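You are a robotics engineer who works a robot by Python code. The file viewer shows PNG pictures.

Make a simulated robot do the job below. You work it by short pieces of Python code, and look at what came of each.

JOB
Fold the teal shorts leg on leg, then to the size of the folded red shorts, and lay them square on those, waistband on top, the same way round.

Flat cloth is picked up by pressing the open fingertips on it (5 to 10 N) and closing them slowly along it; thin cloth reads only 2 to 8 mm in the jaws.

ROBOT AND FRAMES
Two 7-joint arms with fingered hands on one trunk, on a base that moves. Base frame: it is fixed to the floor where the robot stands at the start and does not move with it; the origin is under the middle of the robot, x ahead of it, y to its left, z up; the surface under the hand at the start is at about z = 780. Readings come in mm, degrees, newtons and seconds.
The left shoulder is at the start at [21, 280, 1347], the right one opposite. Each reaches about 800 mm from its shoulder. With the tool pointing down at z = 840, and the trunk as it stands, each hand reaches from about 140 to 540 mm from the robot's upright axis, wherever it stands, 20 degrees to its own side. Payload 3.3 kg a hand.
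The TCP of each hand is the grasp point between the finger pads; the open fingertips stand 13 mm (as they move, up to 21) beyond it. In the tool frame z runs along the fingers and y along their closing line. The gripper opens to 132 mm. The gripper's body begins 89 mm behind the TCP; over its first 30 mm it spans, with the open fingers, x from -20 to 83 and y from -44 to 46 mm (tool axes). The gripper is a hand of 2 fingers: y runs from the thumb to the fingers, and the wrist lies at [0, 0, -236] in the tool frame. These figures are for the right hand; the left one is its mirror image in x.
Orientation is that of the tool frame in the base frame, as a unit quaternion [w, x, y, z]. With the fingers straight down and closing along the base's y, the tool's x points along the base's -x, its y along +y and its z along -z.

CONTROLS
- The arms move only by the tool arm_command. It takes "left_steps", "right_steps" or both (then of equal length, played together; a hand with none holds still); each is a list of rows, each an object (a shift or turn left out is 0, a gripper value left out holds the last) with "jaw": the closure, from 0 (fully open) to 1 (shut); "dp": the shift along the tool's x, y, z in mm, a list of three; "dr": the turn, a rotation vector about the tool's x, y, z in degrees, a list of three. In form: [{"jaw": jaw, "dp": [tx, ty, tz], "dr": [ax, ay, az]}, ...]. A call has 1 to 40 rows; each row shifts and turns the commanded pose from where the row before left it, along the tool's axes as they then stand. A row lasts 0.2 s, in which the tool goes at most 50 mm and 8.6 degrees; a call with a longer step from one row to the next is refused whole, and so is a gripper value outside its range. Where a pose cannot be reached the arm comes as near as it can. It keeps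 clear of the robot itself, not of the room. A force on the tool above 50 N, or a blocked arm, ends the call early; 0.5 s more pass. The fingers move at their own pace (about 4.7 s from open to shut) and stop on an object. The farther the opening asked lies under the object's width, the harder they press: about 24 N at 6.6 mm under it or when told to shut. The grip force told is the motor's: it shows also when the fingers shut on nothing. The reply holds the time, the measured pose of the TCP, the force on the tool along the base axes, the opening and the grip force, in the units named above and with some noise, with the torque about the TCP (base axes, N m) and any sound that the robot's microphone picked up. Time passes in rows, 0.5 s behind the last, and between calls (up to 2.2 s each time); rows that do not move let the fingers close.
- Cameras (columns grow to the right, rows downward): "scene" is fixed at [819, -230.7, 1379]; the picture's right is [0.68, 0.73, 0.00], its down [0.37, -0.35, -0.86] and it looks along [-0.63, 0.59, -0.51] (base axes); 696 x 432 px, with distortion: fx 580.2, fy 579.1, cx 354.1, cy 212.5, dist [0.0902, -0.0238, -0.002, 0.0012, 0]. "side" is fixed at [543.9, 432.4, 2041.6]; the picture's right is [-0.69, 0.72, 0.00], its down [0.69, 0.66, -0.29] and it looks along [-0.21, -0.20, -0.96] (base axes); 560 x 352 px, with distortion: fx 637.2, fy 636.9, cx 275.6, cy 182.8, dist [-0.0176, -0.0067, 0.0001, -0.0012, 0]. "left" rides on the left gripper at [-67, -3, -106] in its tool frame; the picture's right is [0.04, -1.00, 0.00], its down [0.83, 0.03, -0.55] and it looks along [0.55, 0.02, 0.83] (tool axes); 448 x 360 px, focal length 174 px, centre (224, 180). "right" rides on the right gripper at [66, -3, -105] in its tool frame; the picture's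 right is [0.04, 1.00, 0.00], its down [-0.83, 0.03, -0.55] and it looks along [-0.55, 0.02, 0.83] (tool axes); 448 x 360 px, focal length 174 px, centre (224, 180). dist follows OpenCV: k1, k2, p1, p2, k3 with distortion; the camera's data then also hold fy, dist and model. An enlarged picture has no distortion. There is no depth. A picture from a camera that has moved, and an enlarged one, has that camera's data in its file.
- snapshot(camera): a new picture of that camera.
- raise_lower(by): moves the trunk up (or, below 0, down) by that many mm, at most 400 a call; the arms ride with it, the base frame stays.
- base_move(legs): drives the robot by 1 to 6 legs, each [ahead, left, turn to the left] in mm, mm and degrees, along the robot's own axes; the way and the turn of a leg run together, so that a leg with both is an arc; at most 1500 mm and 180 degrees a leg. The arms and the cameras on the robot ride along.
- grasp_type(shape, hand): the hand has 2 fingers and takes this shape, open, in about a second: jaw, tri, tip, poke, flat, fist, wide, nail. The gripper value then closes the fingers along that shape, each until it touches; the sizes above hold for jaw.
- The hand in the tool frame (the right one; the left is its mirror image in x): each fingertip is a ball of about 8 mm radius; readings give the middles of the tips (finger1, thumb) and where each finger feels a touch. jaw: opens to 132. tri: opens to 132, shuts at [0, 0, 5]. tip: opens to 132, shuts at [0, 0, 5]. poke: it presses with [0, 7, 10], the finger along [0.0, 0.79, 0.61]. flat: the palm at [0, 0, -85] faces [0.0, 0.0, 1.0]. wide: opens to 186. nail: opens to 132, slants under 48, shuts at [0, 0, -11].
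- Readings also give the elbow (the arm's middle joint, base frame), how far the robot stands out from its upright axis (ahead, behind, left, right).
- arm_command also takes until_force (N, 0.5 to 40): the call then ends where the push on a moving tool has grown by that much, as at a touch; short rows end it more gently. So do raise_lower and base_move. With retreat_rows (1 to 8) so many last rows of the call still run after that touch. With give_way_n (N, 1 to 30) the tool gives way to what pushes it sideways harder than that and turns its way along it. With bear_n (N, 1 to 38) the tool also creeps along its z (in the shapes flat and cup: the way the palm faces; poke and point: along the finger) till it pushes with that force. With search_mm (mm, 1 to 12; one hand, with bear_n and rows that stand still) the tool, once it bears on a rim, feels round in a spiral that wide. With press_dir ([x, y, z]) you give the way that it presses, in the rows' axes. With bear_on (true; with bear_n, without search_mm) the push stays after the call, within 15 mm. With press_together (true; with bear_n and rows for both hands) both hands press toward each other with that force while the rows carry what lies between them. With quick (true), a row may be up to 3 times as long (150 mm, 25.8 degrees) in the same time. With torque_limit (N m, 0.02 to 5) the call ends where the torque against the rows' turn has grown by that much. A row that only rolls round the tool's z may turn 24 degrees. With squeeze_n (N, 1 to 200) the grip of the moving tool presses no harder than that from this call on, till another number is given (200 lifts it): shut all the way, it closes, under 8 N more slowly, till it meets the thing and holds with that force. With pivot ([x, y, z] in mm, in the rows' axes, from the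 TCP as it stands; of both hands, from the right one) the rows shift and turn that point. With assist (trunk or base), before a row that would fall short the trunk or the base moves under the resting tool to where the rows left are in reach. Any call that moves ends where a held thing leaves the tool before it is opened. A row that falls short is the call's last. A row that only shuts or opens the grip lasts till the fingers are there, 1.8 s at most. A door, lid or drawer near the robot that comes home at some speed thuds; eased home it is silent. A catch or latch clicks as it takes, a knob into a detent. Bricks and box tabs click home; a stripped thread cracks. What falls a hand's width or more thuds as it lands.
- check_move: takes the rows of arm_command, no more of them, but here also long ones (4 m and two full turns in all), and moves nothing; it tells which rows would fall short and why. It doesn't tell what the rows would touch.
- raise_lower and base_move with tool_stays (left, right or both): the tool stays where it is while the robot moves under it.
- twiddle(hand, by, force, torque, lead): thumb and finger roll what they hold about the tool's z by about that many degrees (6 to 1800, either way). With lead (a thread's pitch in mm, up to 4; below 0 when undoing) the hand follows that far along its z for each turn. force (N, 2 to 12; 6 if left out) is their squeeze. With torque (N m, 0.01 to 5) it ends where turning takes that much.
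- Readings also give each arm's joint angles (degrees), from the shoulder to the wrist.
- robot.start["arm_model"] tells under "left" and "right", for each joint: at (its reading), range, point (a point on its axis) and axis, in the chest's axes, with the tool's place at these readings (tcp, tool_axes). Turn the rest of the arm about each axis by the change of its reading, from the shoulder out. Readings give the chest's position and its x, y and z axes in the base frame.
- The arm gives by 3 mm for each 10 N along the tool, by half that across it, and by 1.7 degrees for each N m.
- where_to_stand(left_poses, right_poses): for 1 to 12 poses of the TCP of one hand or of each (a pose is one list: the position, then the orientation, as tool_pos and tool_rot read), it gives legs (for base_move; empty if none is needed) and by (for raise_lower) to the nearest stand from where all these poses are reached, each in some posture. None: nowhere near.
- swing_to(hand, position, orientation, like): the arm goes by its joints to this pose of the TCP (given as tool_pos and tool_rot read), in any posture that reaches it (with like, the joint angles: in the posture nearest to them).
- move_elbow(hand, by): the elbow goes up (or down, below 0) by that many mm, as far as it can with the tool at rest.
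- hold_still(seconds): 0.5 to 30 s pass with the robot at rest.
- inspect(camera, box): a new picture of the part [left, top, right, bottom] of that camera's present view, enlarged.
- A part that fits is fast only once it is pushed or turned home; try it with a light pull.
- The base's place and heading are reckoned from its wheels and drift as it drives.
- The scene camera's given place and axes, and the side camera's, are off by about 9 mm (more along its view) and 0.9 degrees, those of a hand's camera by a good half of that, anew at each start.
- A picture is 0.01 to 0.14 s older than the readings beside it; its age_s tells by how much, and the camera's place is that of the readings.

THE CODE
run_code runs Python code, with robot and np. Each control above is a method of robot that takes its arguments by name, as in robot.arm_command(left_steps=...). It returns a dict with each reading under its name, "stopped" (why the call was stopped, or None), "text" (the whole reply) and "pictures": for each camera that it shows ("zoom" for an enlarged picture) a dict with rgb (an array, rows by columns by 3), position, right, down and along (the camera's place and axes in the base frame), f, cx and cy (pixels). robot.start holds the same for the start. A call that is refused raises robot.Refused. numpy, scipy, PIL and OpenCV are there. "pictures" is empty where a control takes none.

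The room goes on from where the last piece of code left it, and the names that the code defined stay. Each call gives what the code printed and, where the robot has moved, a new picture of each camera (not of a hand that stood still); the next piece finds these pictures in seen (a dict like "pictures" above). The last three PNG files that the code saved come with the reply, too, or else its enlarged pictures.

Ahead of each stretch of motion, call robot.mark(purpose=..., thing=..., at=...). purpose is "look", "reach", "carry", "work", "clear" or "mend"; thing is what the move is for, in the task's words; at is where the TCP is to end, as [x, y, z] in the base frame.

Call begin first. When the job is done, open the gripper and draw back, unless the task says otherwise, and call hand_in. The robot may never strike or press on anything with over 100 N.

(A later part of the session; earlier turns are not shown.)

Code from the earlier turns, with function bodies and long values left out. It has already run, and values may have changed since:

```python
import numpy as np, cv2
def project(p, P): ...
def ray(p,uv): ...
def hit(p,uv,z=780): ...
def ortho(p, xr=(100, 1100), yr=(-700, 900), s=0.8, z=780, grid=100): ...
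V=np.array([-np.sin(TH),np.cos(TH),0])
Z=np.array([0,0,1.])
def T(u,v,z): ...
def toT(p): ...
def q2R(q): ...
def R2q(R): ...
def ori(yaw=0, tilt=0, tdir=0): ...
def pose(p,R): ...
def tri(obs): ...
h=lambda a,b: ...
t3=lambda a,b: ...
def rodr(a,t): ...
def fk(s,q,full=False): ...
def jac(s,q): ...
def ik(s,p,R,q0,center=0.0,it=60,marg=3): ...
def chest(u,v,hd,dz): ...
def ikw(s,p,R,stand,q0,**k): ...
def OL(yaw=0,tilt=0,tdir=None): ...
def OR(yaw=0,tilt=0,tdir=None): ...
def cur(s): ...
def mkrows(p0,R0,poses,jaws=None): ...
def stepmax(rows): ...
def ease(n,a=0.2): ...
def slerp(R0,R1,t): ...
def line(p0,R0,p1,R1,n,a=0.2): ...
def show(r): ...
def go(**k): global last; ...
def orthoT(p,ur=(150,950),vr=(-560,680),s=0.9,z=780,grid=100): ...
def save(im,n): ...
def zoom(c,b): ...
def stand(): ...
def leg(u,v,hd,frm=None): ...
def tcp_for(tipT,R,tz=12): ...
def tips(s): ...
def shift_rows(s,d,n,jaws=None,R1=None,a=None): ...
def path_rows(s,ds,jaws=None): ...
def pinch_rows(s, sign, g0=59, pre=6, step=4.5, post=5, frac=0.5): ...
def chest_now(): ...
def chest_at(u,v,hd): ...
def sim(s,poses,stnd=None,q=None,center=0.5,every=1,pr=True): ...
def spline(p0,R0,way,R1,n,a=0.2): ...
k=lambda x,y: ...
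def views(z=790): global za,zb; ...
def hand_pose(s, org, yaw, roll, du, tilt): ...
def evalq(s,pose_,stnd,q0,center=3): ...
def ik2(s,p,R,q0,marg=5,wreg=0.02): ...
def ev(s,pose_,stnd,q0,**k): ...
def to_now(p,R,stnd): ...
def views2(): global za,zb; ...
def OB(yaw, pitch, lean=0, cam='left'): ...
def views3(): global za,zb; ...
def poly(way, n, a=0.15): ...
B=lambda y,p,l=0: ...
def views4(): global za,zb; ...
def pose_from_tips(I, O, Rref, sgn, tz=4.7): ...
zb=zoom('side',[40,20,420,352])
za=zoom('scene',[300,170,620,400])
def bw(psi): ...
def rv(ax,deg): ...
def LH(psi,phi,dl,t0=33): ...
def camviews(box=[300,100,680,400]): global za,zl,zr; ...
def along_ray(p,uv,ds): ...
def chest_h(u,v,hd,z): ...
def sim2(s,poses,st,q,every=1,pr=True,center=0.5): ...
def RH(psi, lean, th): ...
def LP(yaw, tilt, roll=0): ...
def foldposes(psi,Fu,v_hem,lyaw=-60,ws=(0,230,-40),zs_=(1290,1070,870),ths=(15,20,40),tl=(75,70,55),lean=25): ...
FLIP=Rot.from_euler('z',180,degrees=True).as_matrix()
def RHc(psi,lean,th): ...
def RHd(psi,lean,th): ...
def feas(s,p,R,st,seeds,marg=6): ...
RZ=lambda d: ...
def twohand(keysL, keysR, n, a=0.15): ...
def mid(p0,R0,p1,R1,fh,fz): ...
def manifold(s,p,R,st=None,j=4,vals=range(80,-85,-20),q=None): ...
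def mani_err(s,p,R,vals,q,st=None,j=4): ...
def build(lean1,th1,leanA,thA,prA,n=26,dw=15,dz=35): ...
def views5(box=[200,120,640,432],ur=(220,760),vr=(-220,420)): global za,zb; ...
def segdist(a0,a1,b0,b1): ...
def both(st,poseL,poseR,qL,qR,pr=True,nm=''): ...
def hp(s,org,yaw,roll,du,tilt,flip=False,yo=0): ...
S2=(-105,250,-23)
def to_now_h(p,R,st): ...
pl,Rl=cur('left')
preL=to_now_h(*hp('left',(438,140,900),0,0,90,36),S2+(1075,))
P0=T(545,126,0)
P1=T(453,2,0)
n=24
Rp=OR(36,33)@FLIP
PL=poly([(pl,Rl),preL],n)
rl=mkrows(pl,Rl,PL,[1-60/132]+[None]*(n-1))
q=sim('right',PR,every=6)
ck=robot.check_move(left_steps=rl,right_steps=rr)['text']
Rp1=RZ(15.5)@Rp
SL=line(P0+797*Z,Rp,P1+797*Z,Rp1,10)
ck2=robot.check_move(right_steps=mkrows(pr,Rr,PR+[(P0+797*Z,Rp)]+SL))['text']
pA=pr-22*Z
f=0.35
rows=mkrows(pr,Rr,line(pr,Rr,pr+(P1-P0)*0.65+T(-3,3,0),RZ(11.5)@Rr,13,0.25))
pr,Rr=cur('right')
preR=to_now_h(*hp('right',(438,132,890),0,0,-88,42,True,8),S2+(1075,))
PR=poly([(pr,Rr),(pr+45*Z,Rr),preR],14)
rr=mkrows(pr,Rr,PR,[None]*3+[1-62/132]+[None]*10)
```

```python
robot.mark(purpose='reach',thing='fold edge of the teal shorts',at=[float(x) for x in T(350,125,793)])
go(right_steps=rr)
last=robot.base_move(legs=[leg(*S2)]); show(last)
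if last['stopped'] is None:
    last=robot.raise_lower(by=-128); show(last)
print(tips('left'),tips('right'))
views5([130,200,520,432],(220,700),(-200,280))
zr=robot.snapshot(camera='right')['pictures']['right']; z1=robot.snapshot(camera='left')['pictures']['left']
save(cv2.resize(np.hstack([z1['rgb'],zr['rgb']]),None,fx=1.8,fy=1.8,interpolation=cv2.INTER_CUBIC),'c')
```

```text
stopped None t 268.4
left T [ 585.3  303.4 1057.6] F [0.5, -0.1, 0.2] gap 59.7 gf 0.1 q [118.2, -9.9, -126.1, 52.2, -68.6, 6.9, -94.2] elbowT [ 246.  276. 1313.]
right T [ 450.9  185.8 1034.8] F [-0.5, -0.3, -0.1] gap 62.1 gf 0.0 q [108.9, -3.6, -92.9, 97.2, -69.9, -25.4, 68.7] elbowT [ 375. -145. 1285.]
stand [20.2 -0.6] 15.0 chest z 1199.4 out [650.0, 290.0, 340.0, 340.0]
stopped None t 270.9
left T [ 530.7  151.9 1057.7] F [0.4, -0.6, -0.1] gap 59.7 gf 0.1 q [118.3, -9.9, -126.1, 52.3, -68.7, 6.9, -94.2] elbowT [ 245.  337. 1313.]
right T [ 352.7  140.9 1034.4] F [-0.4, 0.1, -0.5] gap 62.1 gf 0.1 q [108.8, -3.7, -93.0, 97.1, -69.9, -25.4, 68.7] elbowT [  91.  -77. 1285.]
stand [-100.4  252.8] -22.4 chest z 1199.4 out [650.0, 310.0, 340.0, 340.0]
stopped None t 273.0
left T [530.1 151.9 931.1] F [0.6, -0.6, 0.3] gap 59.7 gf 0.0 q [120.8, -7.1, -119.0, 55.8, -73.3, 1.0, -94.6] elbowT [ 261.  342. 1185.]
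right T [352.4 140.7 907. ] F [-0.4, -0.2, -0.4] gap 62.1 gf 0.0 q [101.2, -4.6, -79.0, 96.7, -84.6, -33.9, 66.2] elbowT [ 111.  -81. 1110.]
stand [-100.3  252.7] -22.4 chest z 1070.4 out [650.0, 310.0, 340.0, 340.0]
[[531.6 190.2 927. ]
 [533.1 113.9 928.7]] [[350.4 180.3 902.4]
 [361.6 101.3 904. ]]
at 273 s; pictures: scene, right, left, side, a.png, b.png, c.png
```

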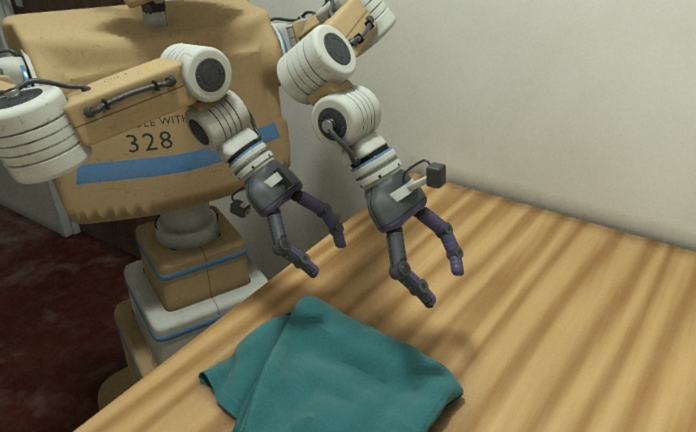

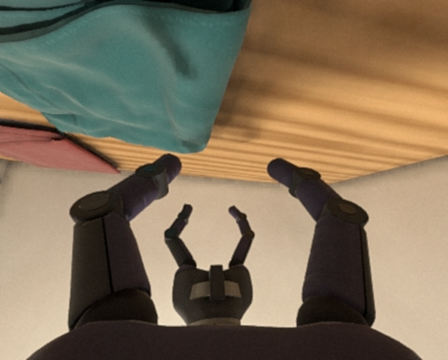

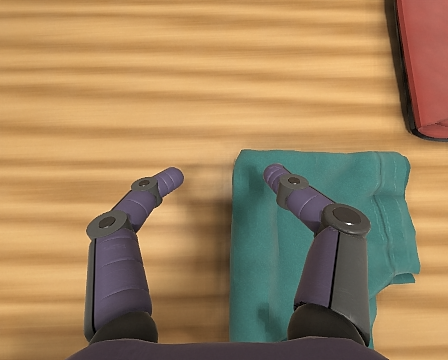

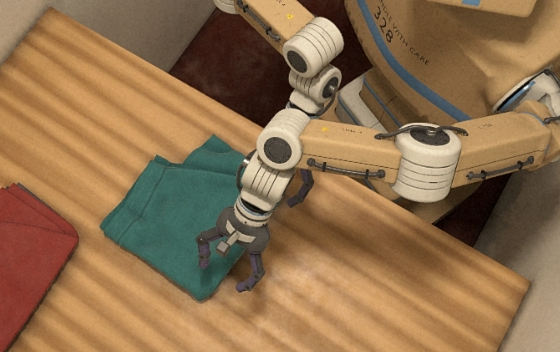

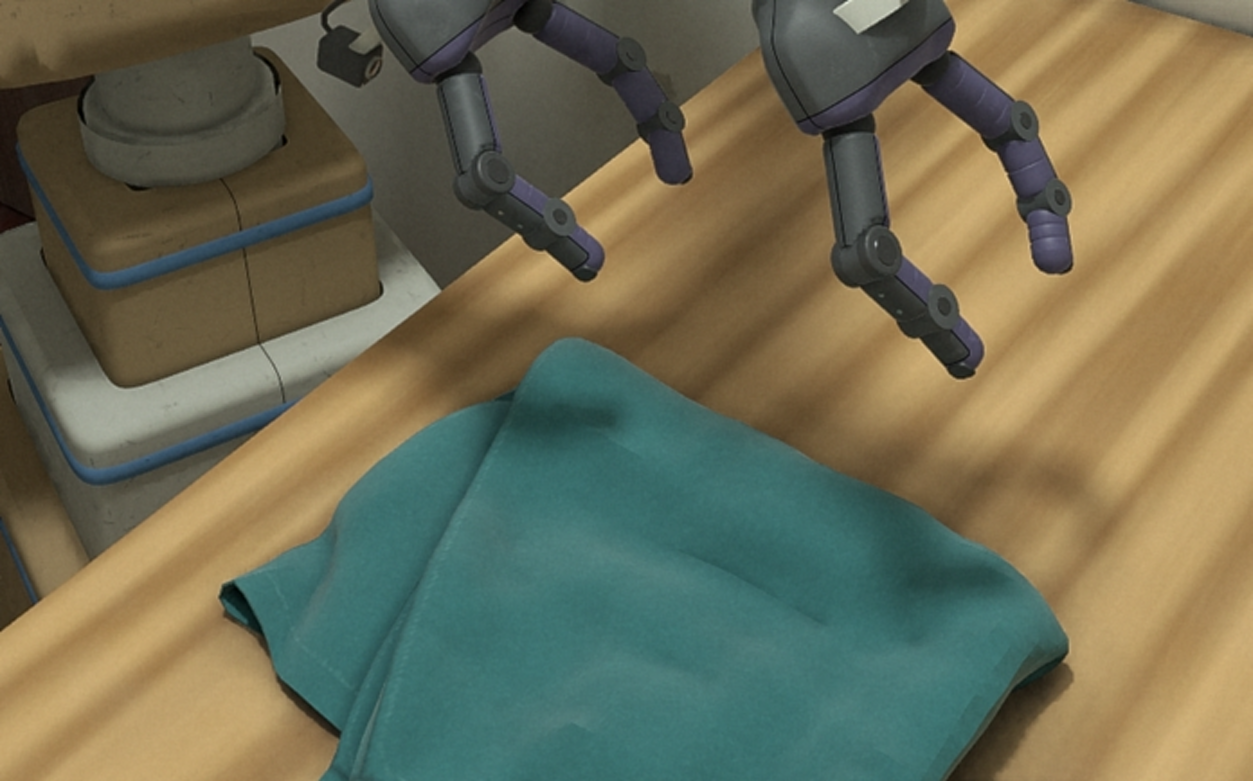

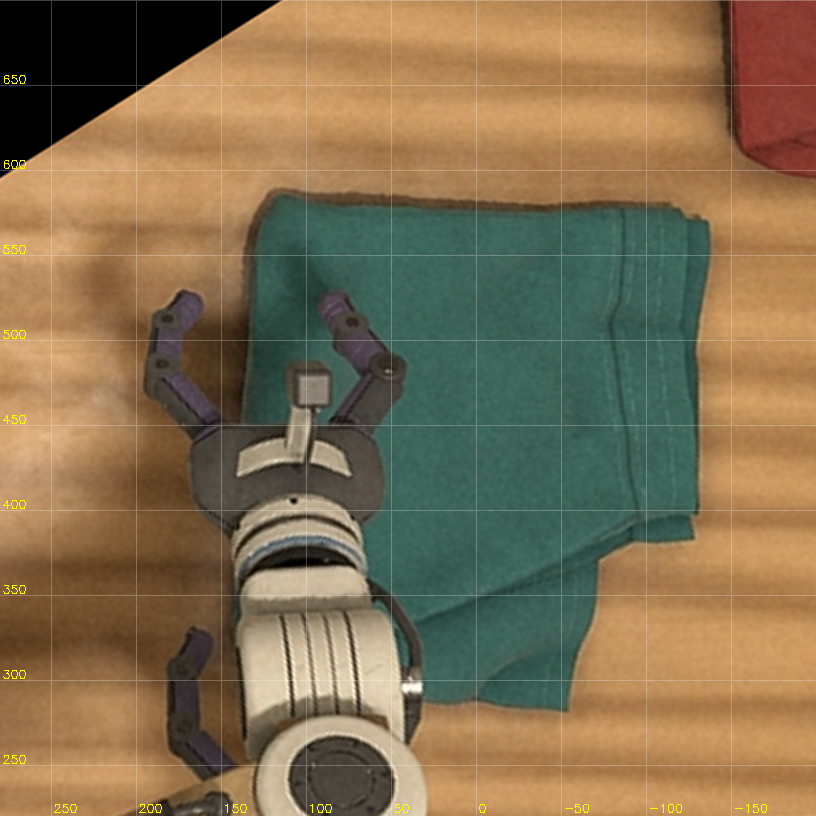

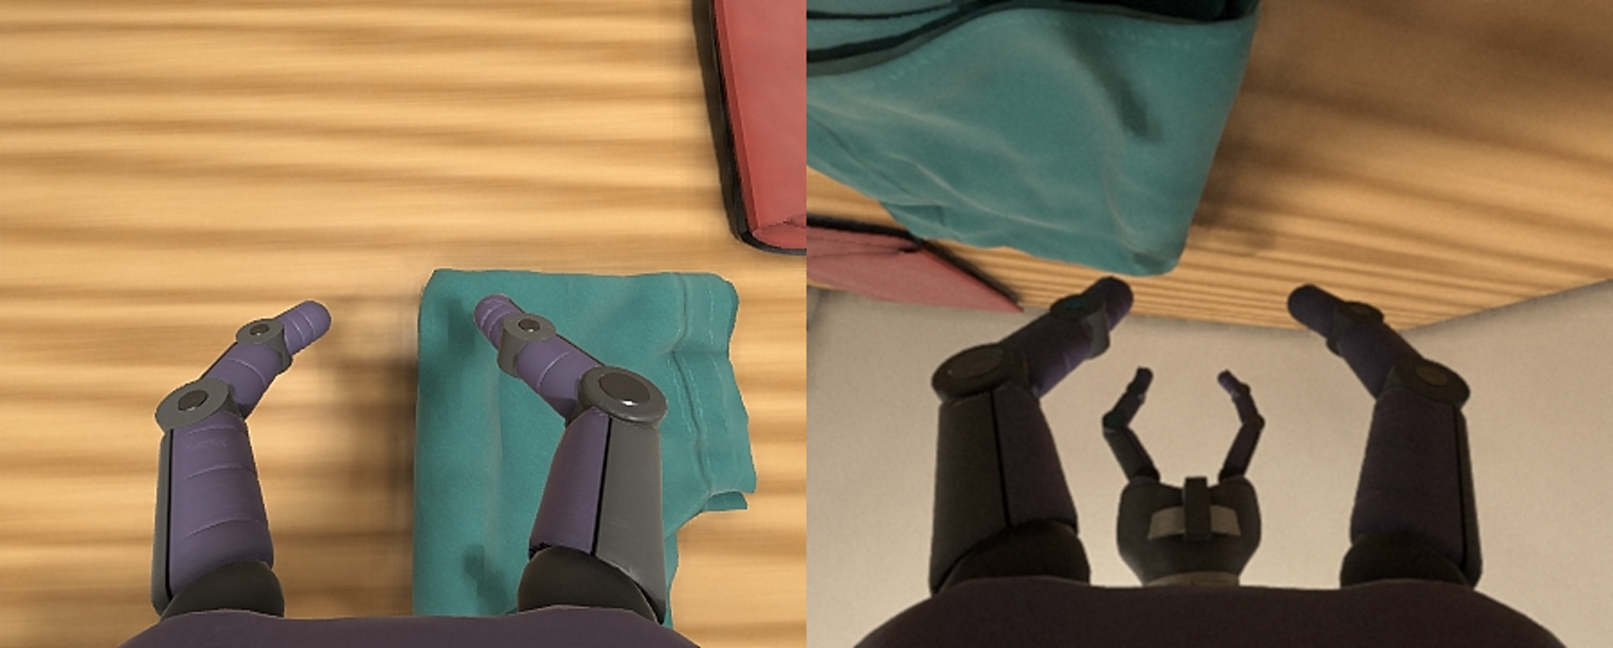

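```python
save(np.hstack([orthoT(z1,(250,650),(-180,230),1.8,797,50),orthoT(zr,(250,650),(-180,230),1.8,797,50)]),'a')
for t in tips('left'): print(t, toT(hit(zb,project(zb,T(*t)),790)).round())
for t in tips('right'): print(t, toT(hit(zb,project(zb,T(*t)),790)).round())
zs=zoom('scene',[400,340,490,432]); save(cv2.resize(zs['rgb'],None,fx=1.3,fy=1.3,interpolation=cv2.INTER_CUBIC),'b')
zr2=zoom('right',[0,0,280,160]); save(cv2.resize(zr2['rgb'],None,fx=2.2,fy=2.2,interpolation=cv2.INTER_CUBIC),'c')
```

```text
[531.6 190.2 927. ] [521. 175. 790.]
[533.1 113.9 928.7] [522.  89. 790.]
[350.4 180.3 902.4] [324. 167. 790.]
[361.6 101.3 904. ] [336.  80. 790.]
at 273 s; pictures: a.png, b.png, c.png
```

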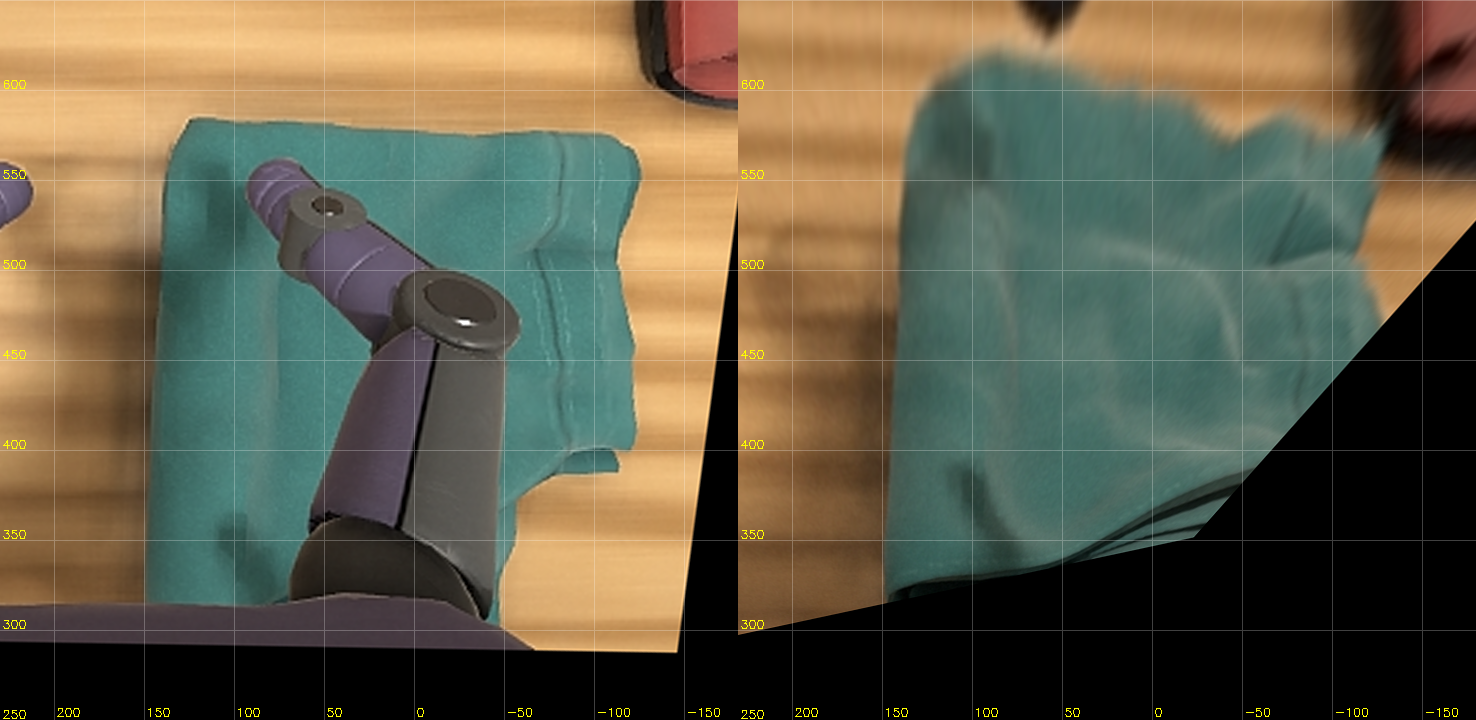

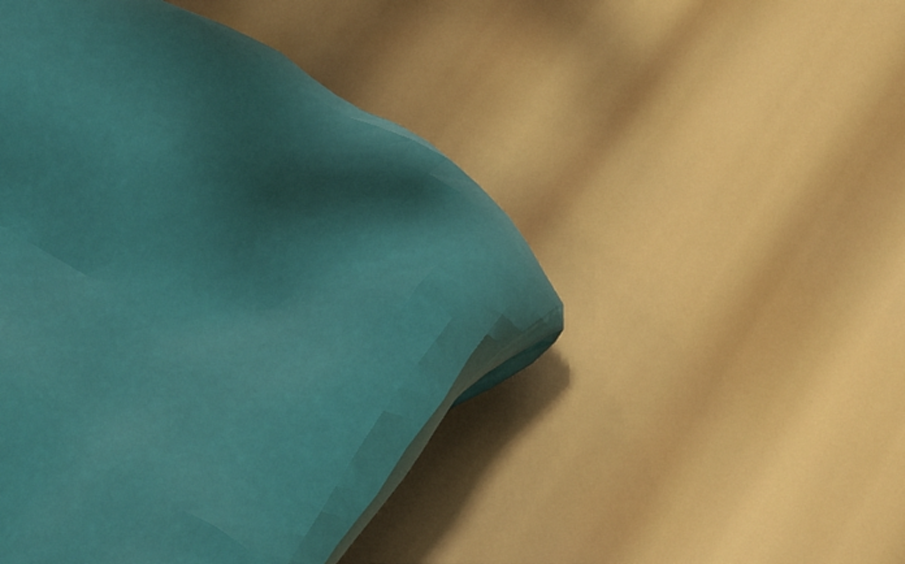

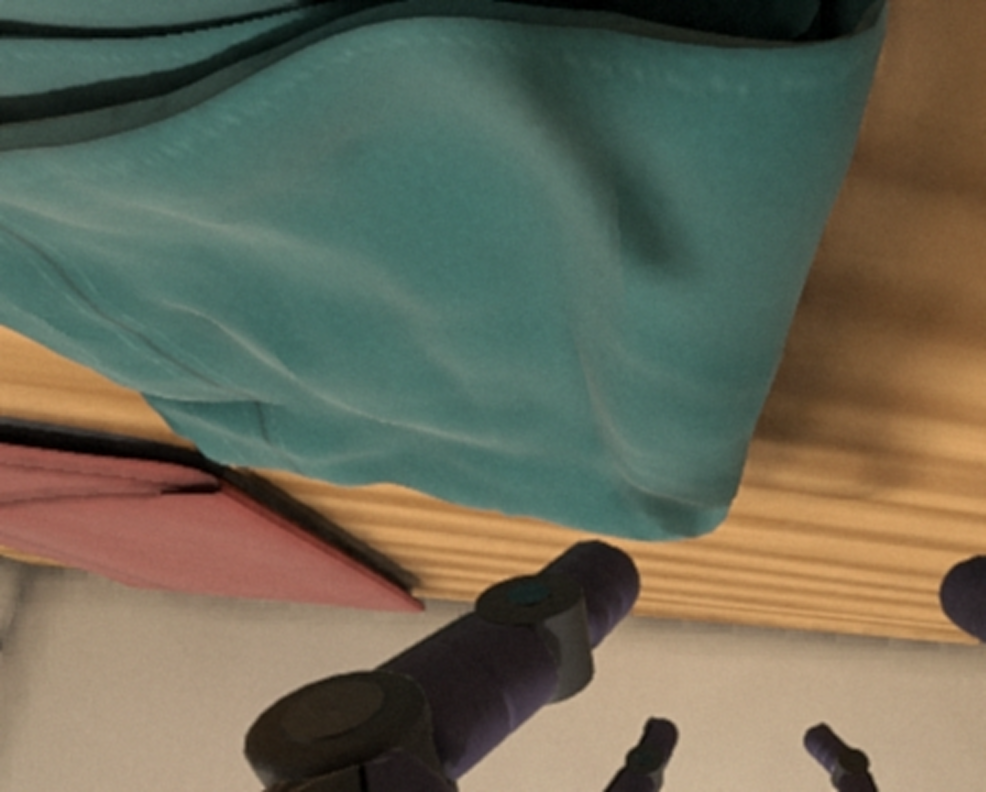

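```python
def scoop_poses(Iuv,yaw,Rref,d0=64,zi=795.0,zo=788.0,step=4.5):
    b_,w_=bw(yaw); I=T(*Iuv,zi); out=[]; d=d0
    while True:
        dz=min(zi-zo,d*np.sin(np.radians(14))); O=I+w_*np.sqrt(d*d-dz*dz)-dz*Z
        p,R,g=pose_from_tips(I,O,Rref,+1); out.append((p,R,g))
        if d<=21: break
        d=max(d-step,21)
    return out
pl,Rl=cur('left'); pr,Rr=cur('right')
scL=scoop_poses((530,139-42),-2,OL(-2,36)); scR=scoop_poses((360,148-42),5,OR(5,41)@FLIP)
print(len(scL),[round(x[2],1) for x in scL])
n=10
up=8*Z
PL=poly([(pl,Rl),(scL[0][0]+45*Z+2*V,slerp(Rl,scL[0][1],0.8)),(scL[0][0]+up,scL[0][1])],n)
PR=poly([(pr,Rr),(scR[0][0]+45*Z+2*V,slerp(Rr,scR[0][1],0.8)),(scR[0][0]+up,scR[0][1])],n)
j0=1-scL[0][2]/132
rl=mkrows(pl,Rl,PL,[j0]+[None]*(n-1)); rr=mkrows(pr,Rr,PR,[j0]+[None]*(n-1))
fullL=PL+[x[:2] for x in scL]; fullR=PR+[x[:2] for x in scR]
sim('left',fullL,every=10); sim('right',fullR,every=10)
print(robot.check_move(left_steps=mkrows(pl,Rl,fullL),right_steps=mkrows(pr,Rr,fullR))['text'][:400])
```

```text
11 [np.float64(47.5), np.float64(43.0), np.float64(38.5), np.float64(34.0), np.float64(29.5), np.float64(25.0), np.float64(20.5), np.float64(16.0), np.float64(11.5), np.float64(7.0), np.float64(4.5)]
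  left 0 [530. 150. 924.] [ 119.   -7. -119.   55.  -72.    0.  -95.] err 0 0 elb [ 264.  340. 1178.] wr [ 383.  154. 1109.]
  left 10 [528. 129. 795.] [ 102.   -4. -115.   55.  -61.  -14.  -97.] err 0 0 elb [ 291.  346. 1096.] wr [390. 155. 985.]
  left 20 [528. 108. 796.] [  98.    1. -106.   58.  -58.  -21. -100.] err 0 0 elb [ 302.  365. 1081.] wr [391. 159. 982.]
  right 0 [353. 141. 901.] [104.  -5. -84.  95. -80. -32.  66.] err 0 0 elb [ 110.  -81. 1118.] wr [ 190.  122. 1072.]
  right 10 [354. 138. 795.] [  97.  -12. -100.   88.  -71.  -38.   67.] err 0 0 elb [ 119.  -49. 1077.] wr [198. 144. 972.]
  right 20 [356. 117. 796.] [  98.  -14. -102.   86.  -76.  -39.   67.] err 0 0 elb [ 120.  -37. 1080.] wr [198. 146. 969.]
every row is in reach
left fingertips at the last pose, as now bent (base frame): [[493.0, 247.0, 782.0], [504.0, 175.0, 801.0]]
right fingertips at the last pose, as now bent (base frame): [[318.0, 222.0, 782.0], [340.0, 149.0, 801.0]]
at 273 s; pictures: scene, side
```

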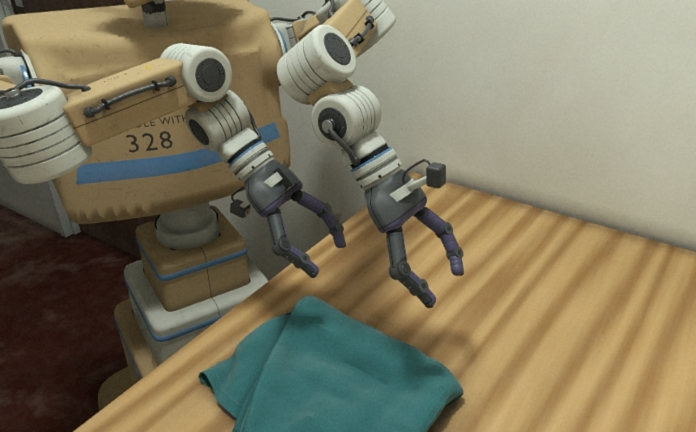

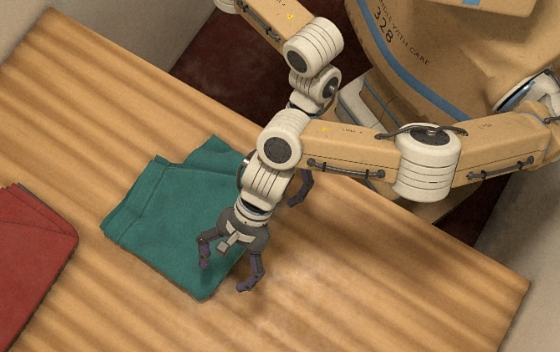

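```python
robot.mark(purpose='reach',thing='fold edge of the teal shorts',at=[float(x) for x in scR[-1][0]])
go(left_steps=rl,right_steps=rr)
print(tips('left'),tips('right'))
def hv(box=[220,230,520,432]):
    global za,zr,z1
    za=zoom('scene',box); save(cv2.resize(za['rgb'],None,fx=1.7,fy=1.7,interpolation=cv2.INTER_CUBIC),'a')
    zr=robot.snapshot(camera='right')['pictures']['right']; z1=robot.snapshot(camera='left')['pictures']['left']
    save(cv2.resize(np.hstack([z1['rgb'],zr['rgb']]),None,fx=1.8,fy=1.8,interpolation=cv2.INTER_CUBIC),'c')
hv()
```

```text
stopped None t 276.2
left T [529.2 129.1 802.4] F [0.3, -0.3, 0.7] gap 47.7 gf 0.0 q [105.8, -5.2, -121.8, 57.3, -59.5, -8.8, -91.6] elbowT [ 286.  344. 1113.]
right T [354.9 137.6 802.1] F [-0.4, 0.1, 0.0] gap 47.1 gf 0.0 q [99.1, -11.3, -100.4, 89.8, -71.1, -36.1, 69.0] elbowT [ 119.  -48. 1089.]
stand [-100.3  252.7] -22.4 chest z 1070.9 out [660.0, 310.0, 340.0, 340.0]
[[532.8 159.3 794.8]
 [530.6  97.  802.3]] [[355.5 167.4 795.8]
 [361.4 106.7 801.8]]
at 276 s; pictures: scene, right, left, side, a.png, c.png
```

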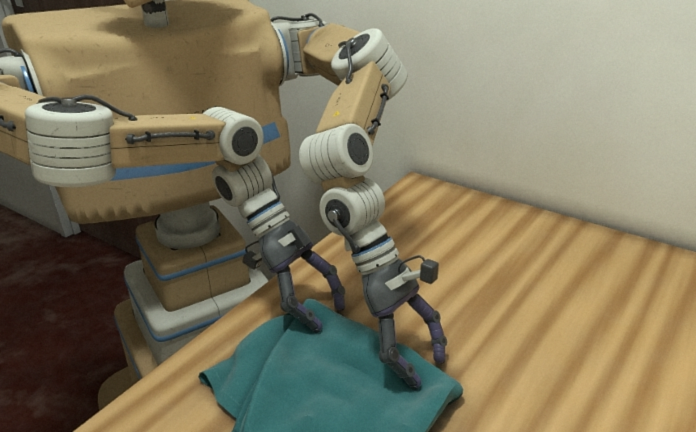

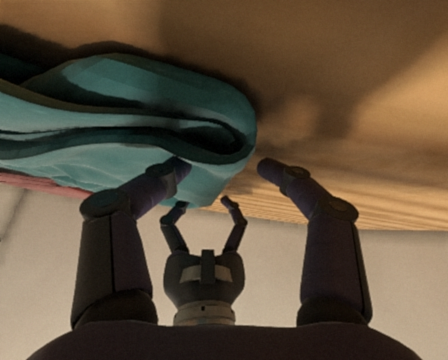

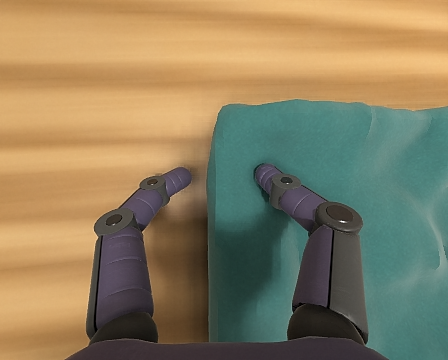

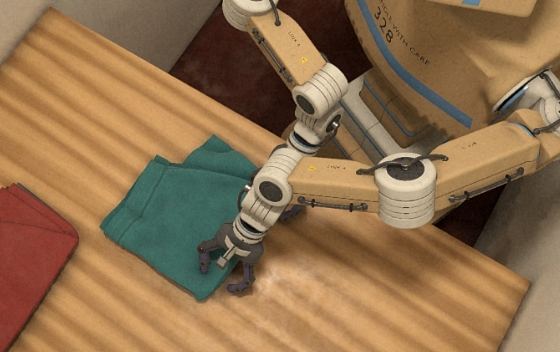

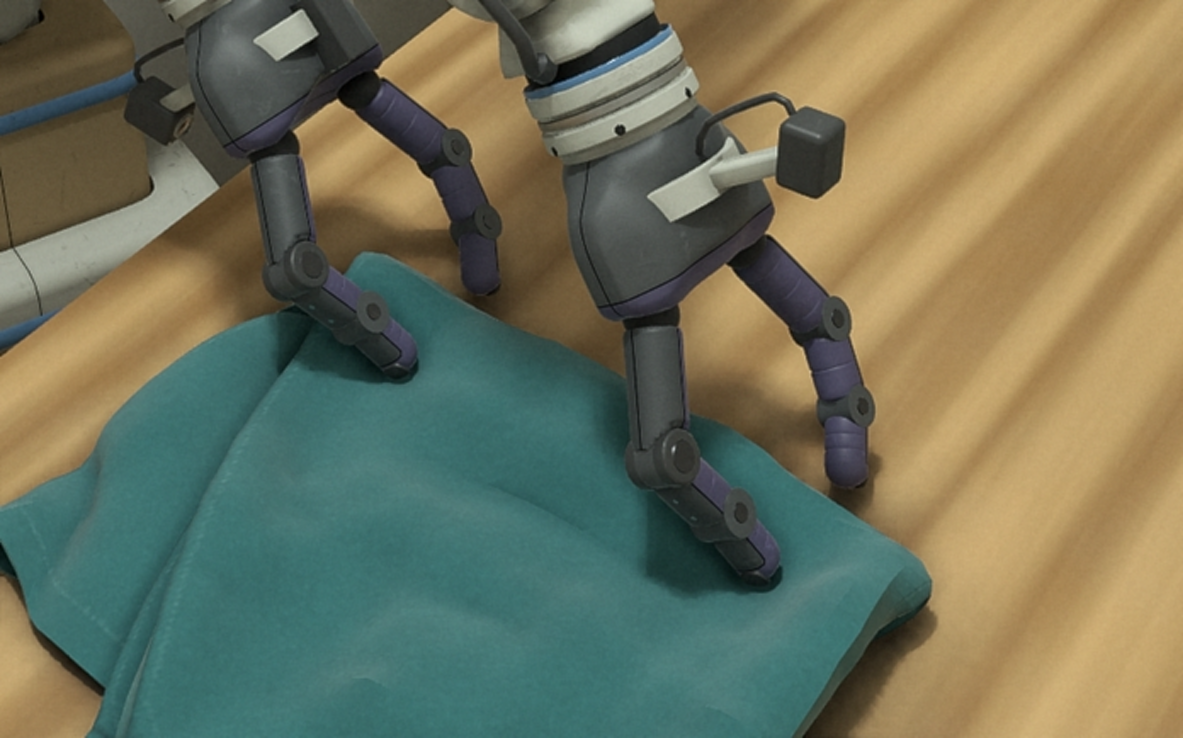

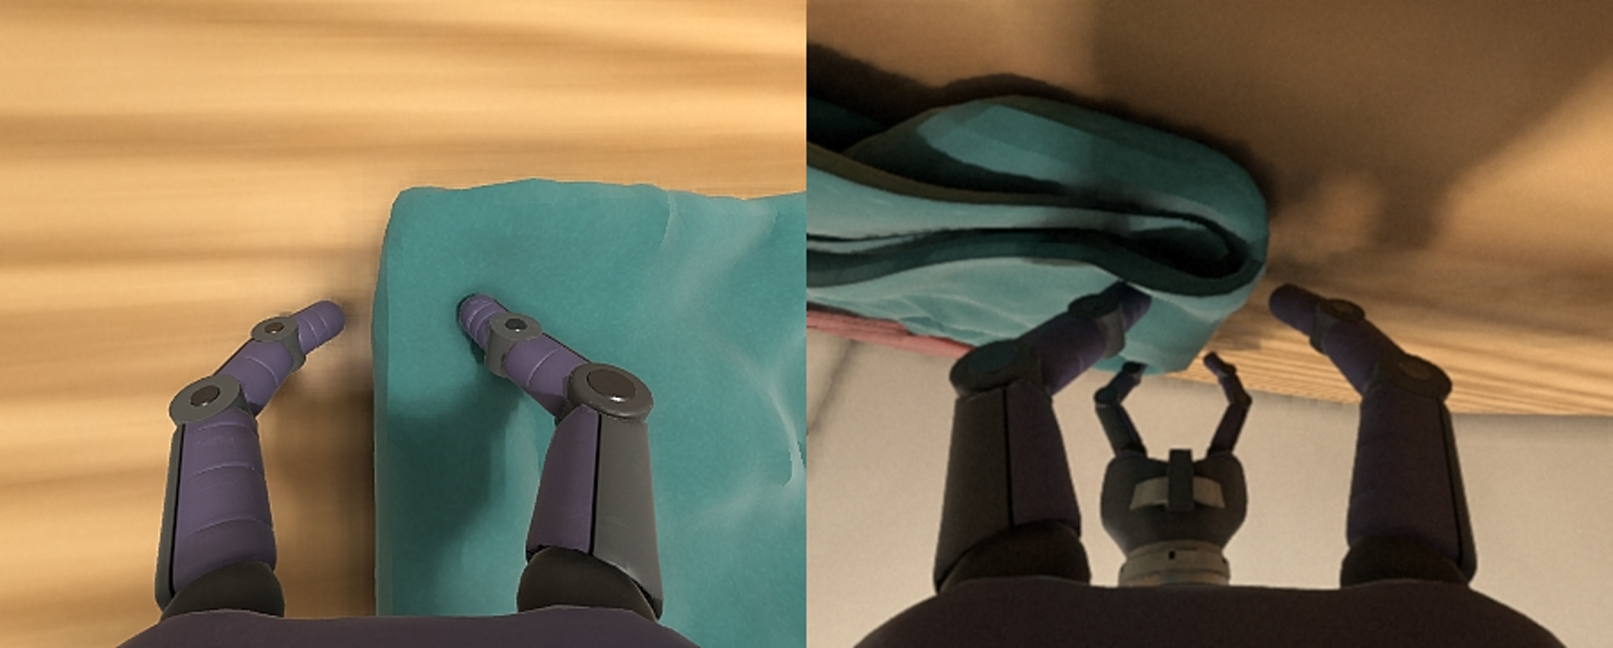

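```python
def scoop_rows(sc):
    R0=sc[0][1]; dn=R0.T@(-3*Z)
    rows=[{'dp':[float(x) for x in dn]} for _ in range(2)]+[{'dp':[0,0,0]} for _ in range(5)]
    js=[1-x[2]/132 if x[2]>13 else 1.0 for x in sc[1:]]
    rows+=mkrows(sc[0][0],sc[0][1],[x[:2] for x in sc[1:]],js)
    rows+=[{'dp':[0,0,0]} for _ in range(6)]
    return rows
rl=scoop_rows(scL); rr=scoop_rows(scR)
pd=(scL[0][1].T@(-Z)+scR[0][1].T@(-Z))/2; print(scL[0][1].T@(-Z),scR[0][1].T@(-Z))
robot.mark(purpose='reach',thing='fold edge of the teal shorts',at=[float(x) for x in scR[-1][0]])
go(left_steps=rl,right_steps=rr,bear_n=5,press_dir=[float(x) for x in pd/np.linalg.norm(pd)])
for s in ('left','right'): print(tips(s),np.linalg.norm(np.diff(tips(s),axis=0)).round(1))
hv()
```

```text
[0.58425887 0.109375   0.80416334] [0.65212304 0.109375   0.75018174]
stopped None t 281.0
left T [527.9 108.1 796.5] F [0.1, 1.8, 4.4] gap 13.8 gf 24.2 q [104.0, -2.5, -119.8, 60.0, -53.6, -12.5, -89.0] elbowT [ 293.  355. 1105.]
right T [356.5 117.5 796.6] F [0.0, 1.7, 4.5] gap 14.7 gf 24.0 q [99.4, -14.1, -103.2, 87.3, -75.6, -37.4, 68.8] elbowT [ 120.  -34. 1088.]
stand [-100.3  252.7] -22.4 chest z 1070.9 out [650.0, 310.0, 340.0, 340.0]
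[[529.  115.8 792.2]
 [528.4  99.2 796.5]] 17.2
[[357.1 125.7 792.9]
 [358.5 106.7 797.1]] 19.5
at 281 s; pictures: scene, right, left, side, a.png, c.png
```

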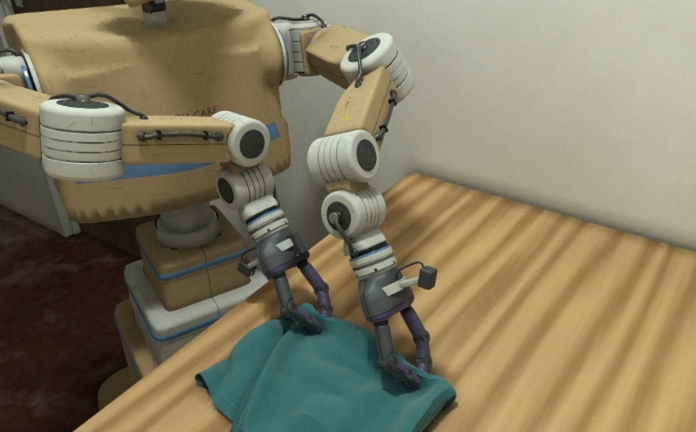

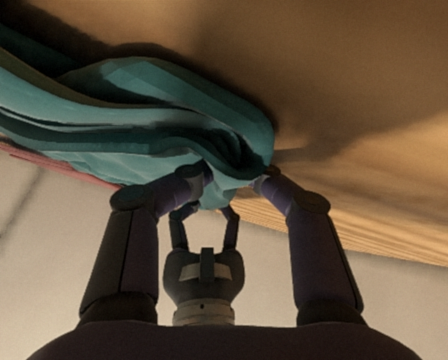

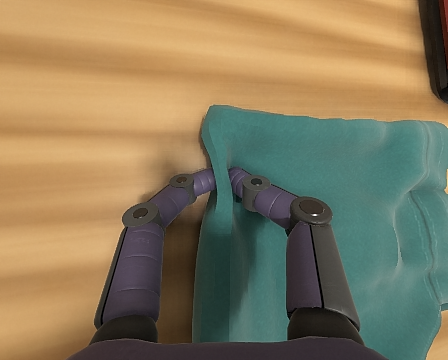

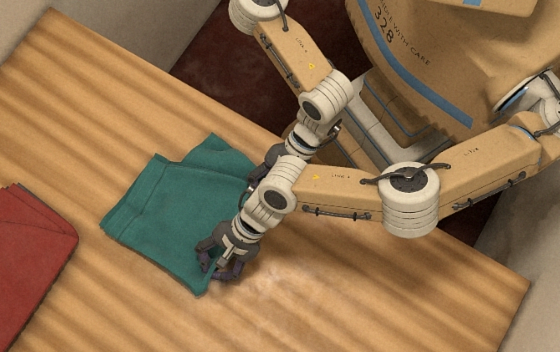

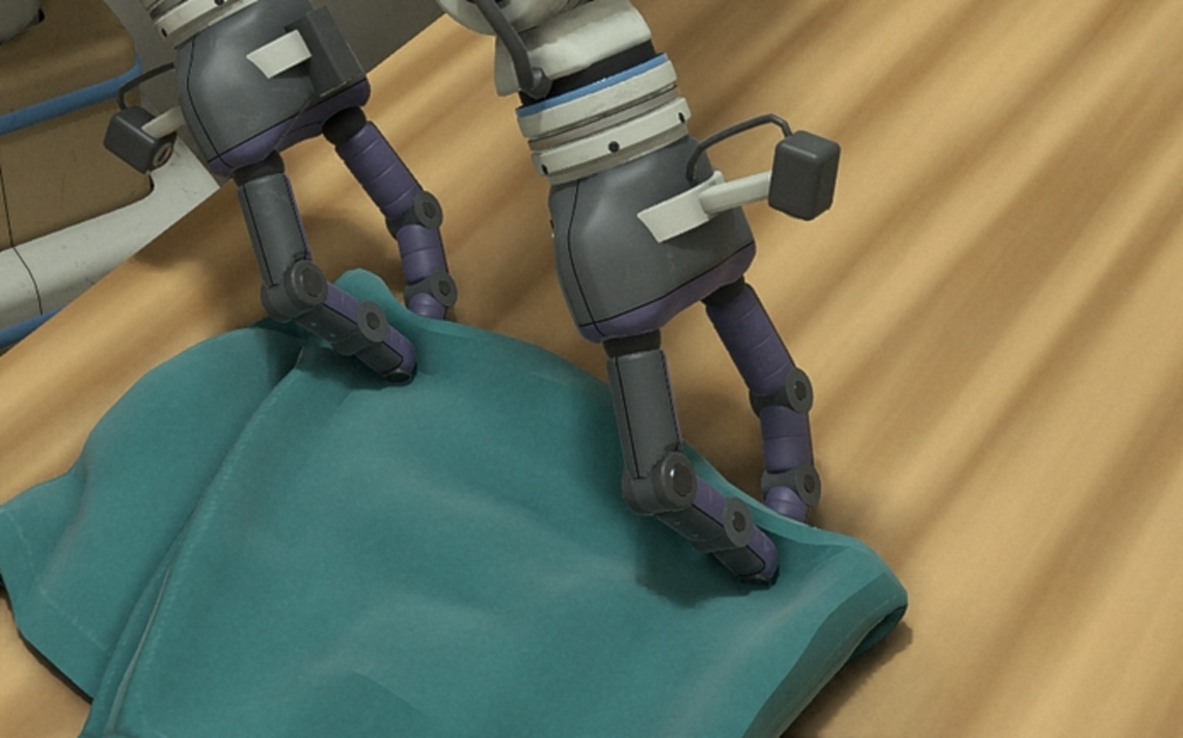

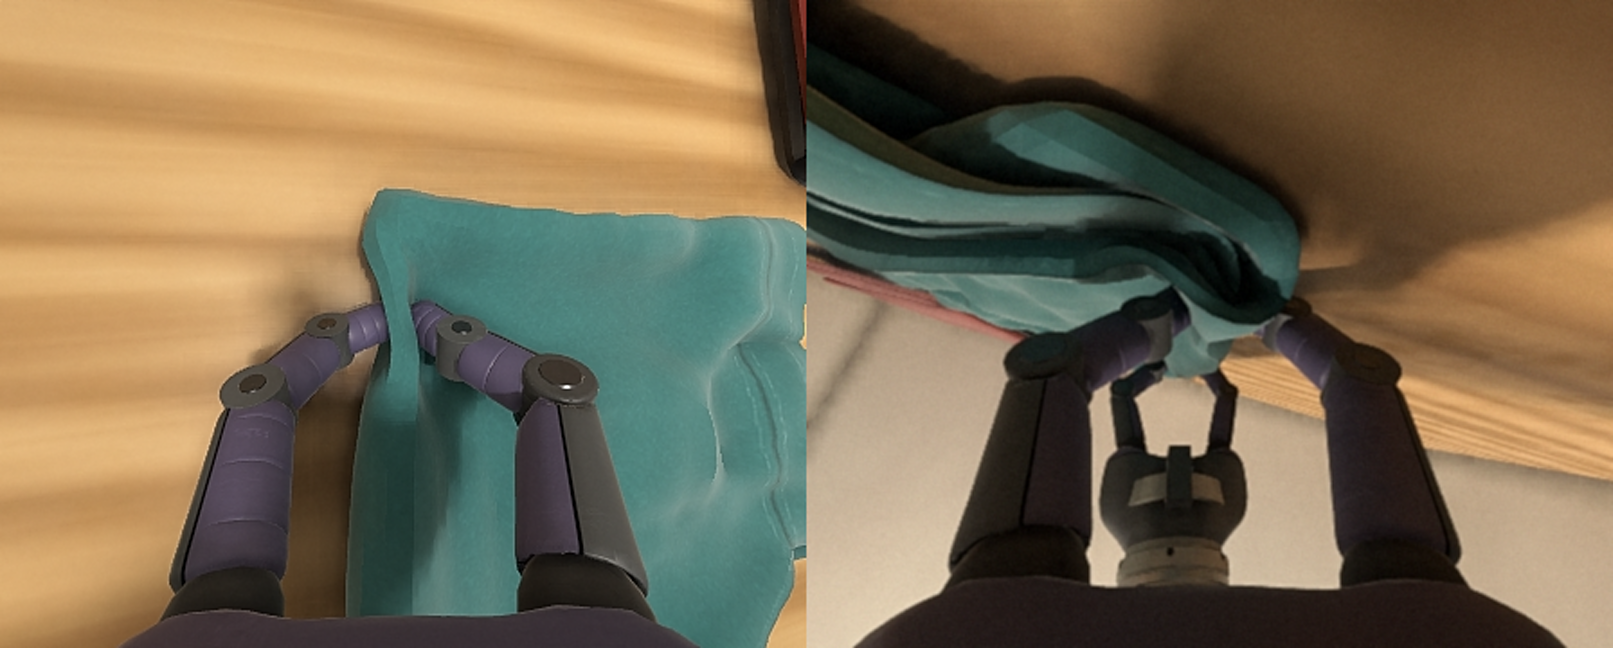

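```python
pl,Rl=cur('left'); pr,Rr=cur('right')
dG=np.linalg.norm((pl-pr)[:2]); print(dG)
def pair(org,yaw,rL,rR,tL,tR,yoL=0,yoR=8,dz=0,d=None):
    d=dG if d is None else d
    L=hp('left',org,yaw,rL,d/2,tL,False,yoL); R_=hp('right',org,yaw,rR,-d/2,tR,True,yoR)
    return (L[0]+dz*Z/2,L[1]),(R_[0]-dz*Z/2,R_[1])
k1=pair((447,85,875),-2.5,24,18,37,41)
PL,PR=twohand([(pl,Rl),k1[0]],[(pr,Rr),k1[1]],7,0.3)
rl=mkrows(pl,Rl,PL); rr=mkrows(pr,Rr,PR); print(stepmax(rl),stepmax(rr))
ck=robot.check_move(left_steps=rl,right_steps=rr)['text']; print(ck[:200])
if 'every row is in reach' in ck:
    robot.mark(purpose='carry',thing='folded teal shorts',at=[float(x) for x in T(660,-175,835)])
    go(left_steps=rl,right_steps=rr)
    for s in ('left','right'): print(tips(s),np.linalg.norm(np.diff(tips(s),axis=0)).round(1))
    hv([170,170,500,432])
```

```text
171.65977979713242
(np.float64(15.1), np.float64(1.9)) (np.float64(15.2), np.float64(0.8))
every row is in reach
left fingertips at the last pose, as now bent (base frame): [[505.0, 194.0, 868.0], [508.0, 177.0, 875.0]]
right fingertips at the last pose, as now bent (base frame): [[335.0, 1
stopped None t 282.8
left T [532.4  80.5 873.1] F [0.1, -0.8, -0.6] gap 13.2 gf 24.3 q [110.7, 3.1, -113.9, 66.7, -50.8, -12.6, -86.5] elbowT [ 300.  382. 1141.]
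right T [360.7  88.1 872.7] F [-0.1, 0.0, -0.9] gap 12.9 gf 24.1 q [118.5, -12.8, -106.8, 91.9, -72.8, -19.0, 71.2] elbowT [ 100.  -34. 1177.]
stand [-100.3  252.7] -22.4 chest z 1070.6 out [670.0, 310.0, 340.0, 340.0]
[[534.2  87.2 868.5]
 [532.7  71.8 874.8]] 16.7
[[361.7  96.5 868.8]
 [363.7  77.7 873.9]] 19.6
at 283 s; pictures: scene, right, left, side, a.png, c.png
```

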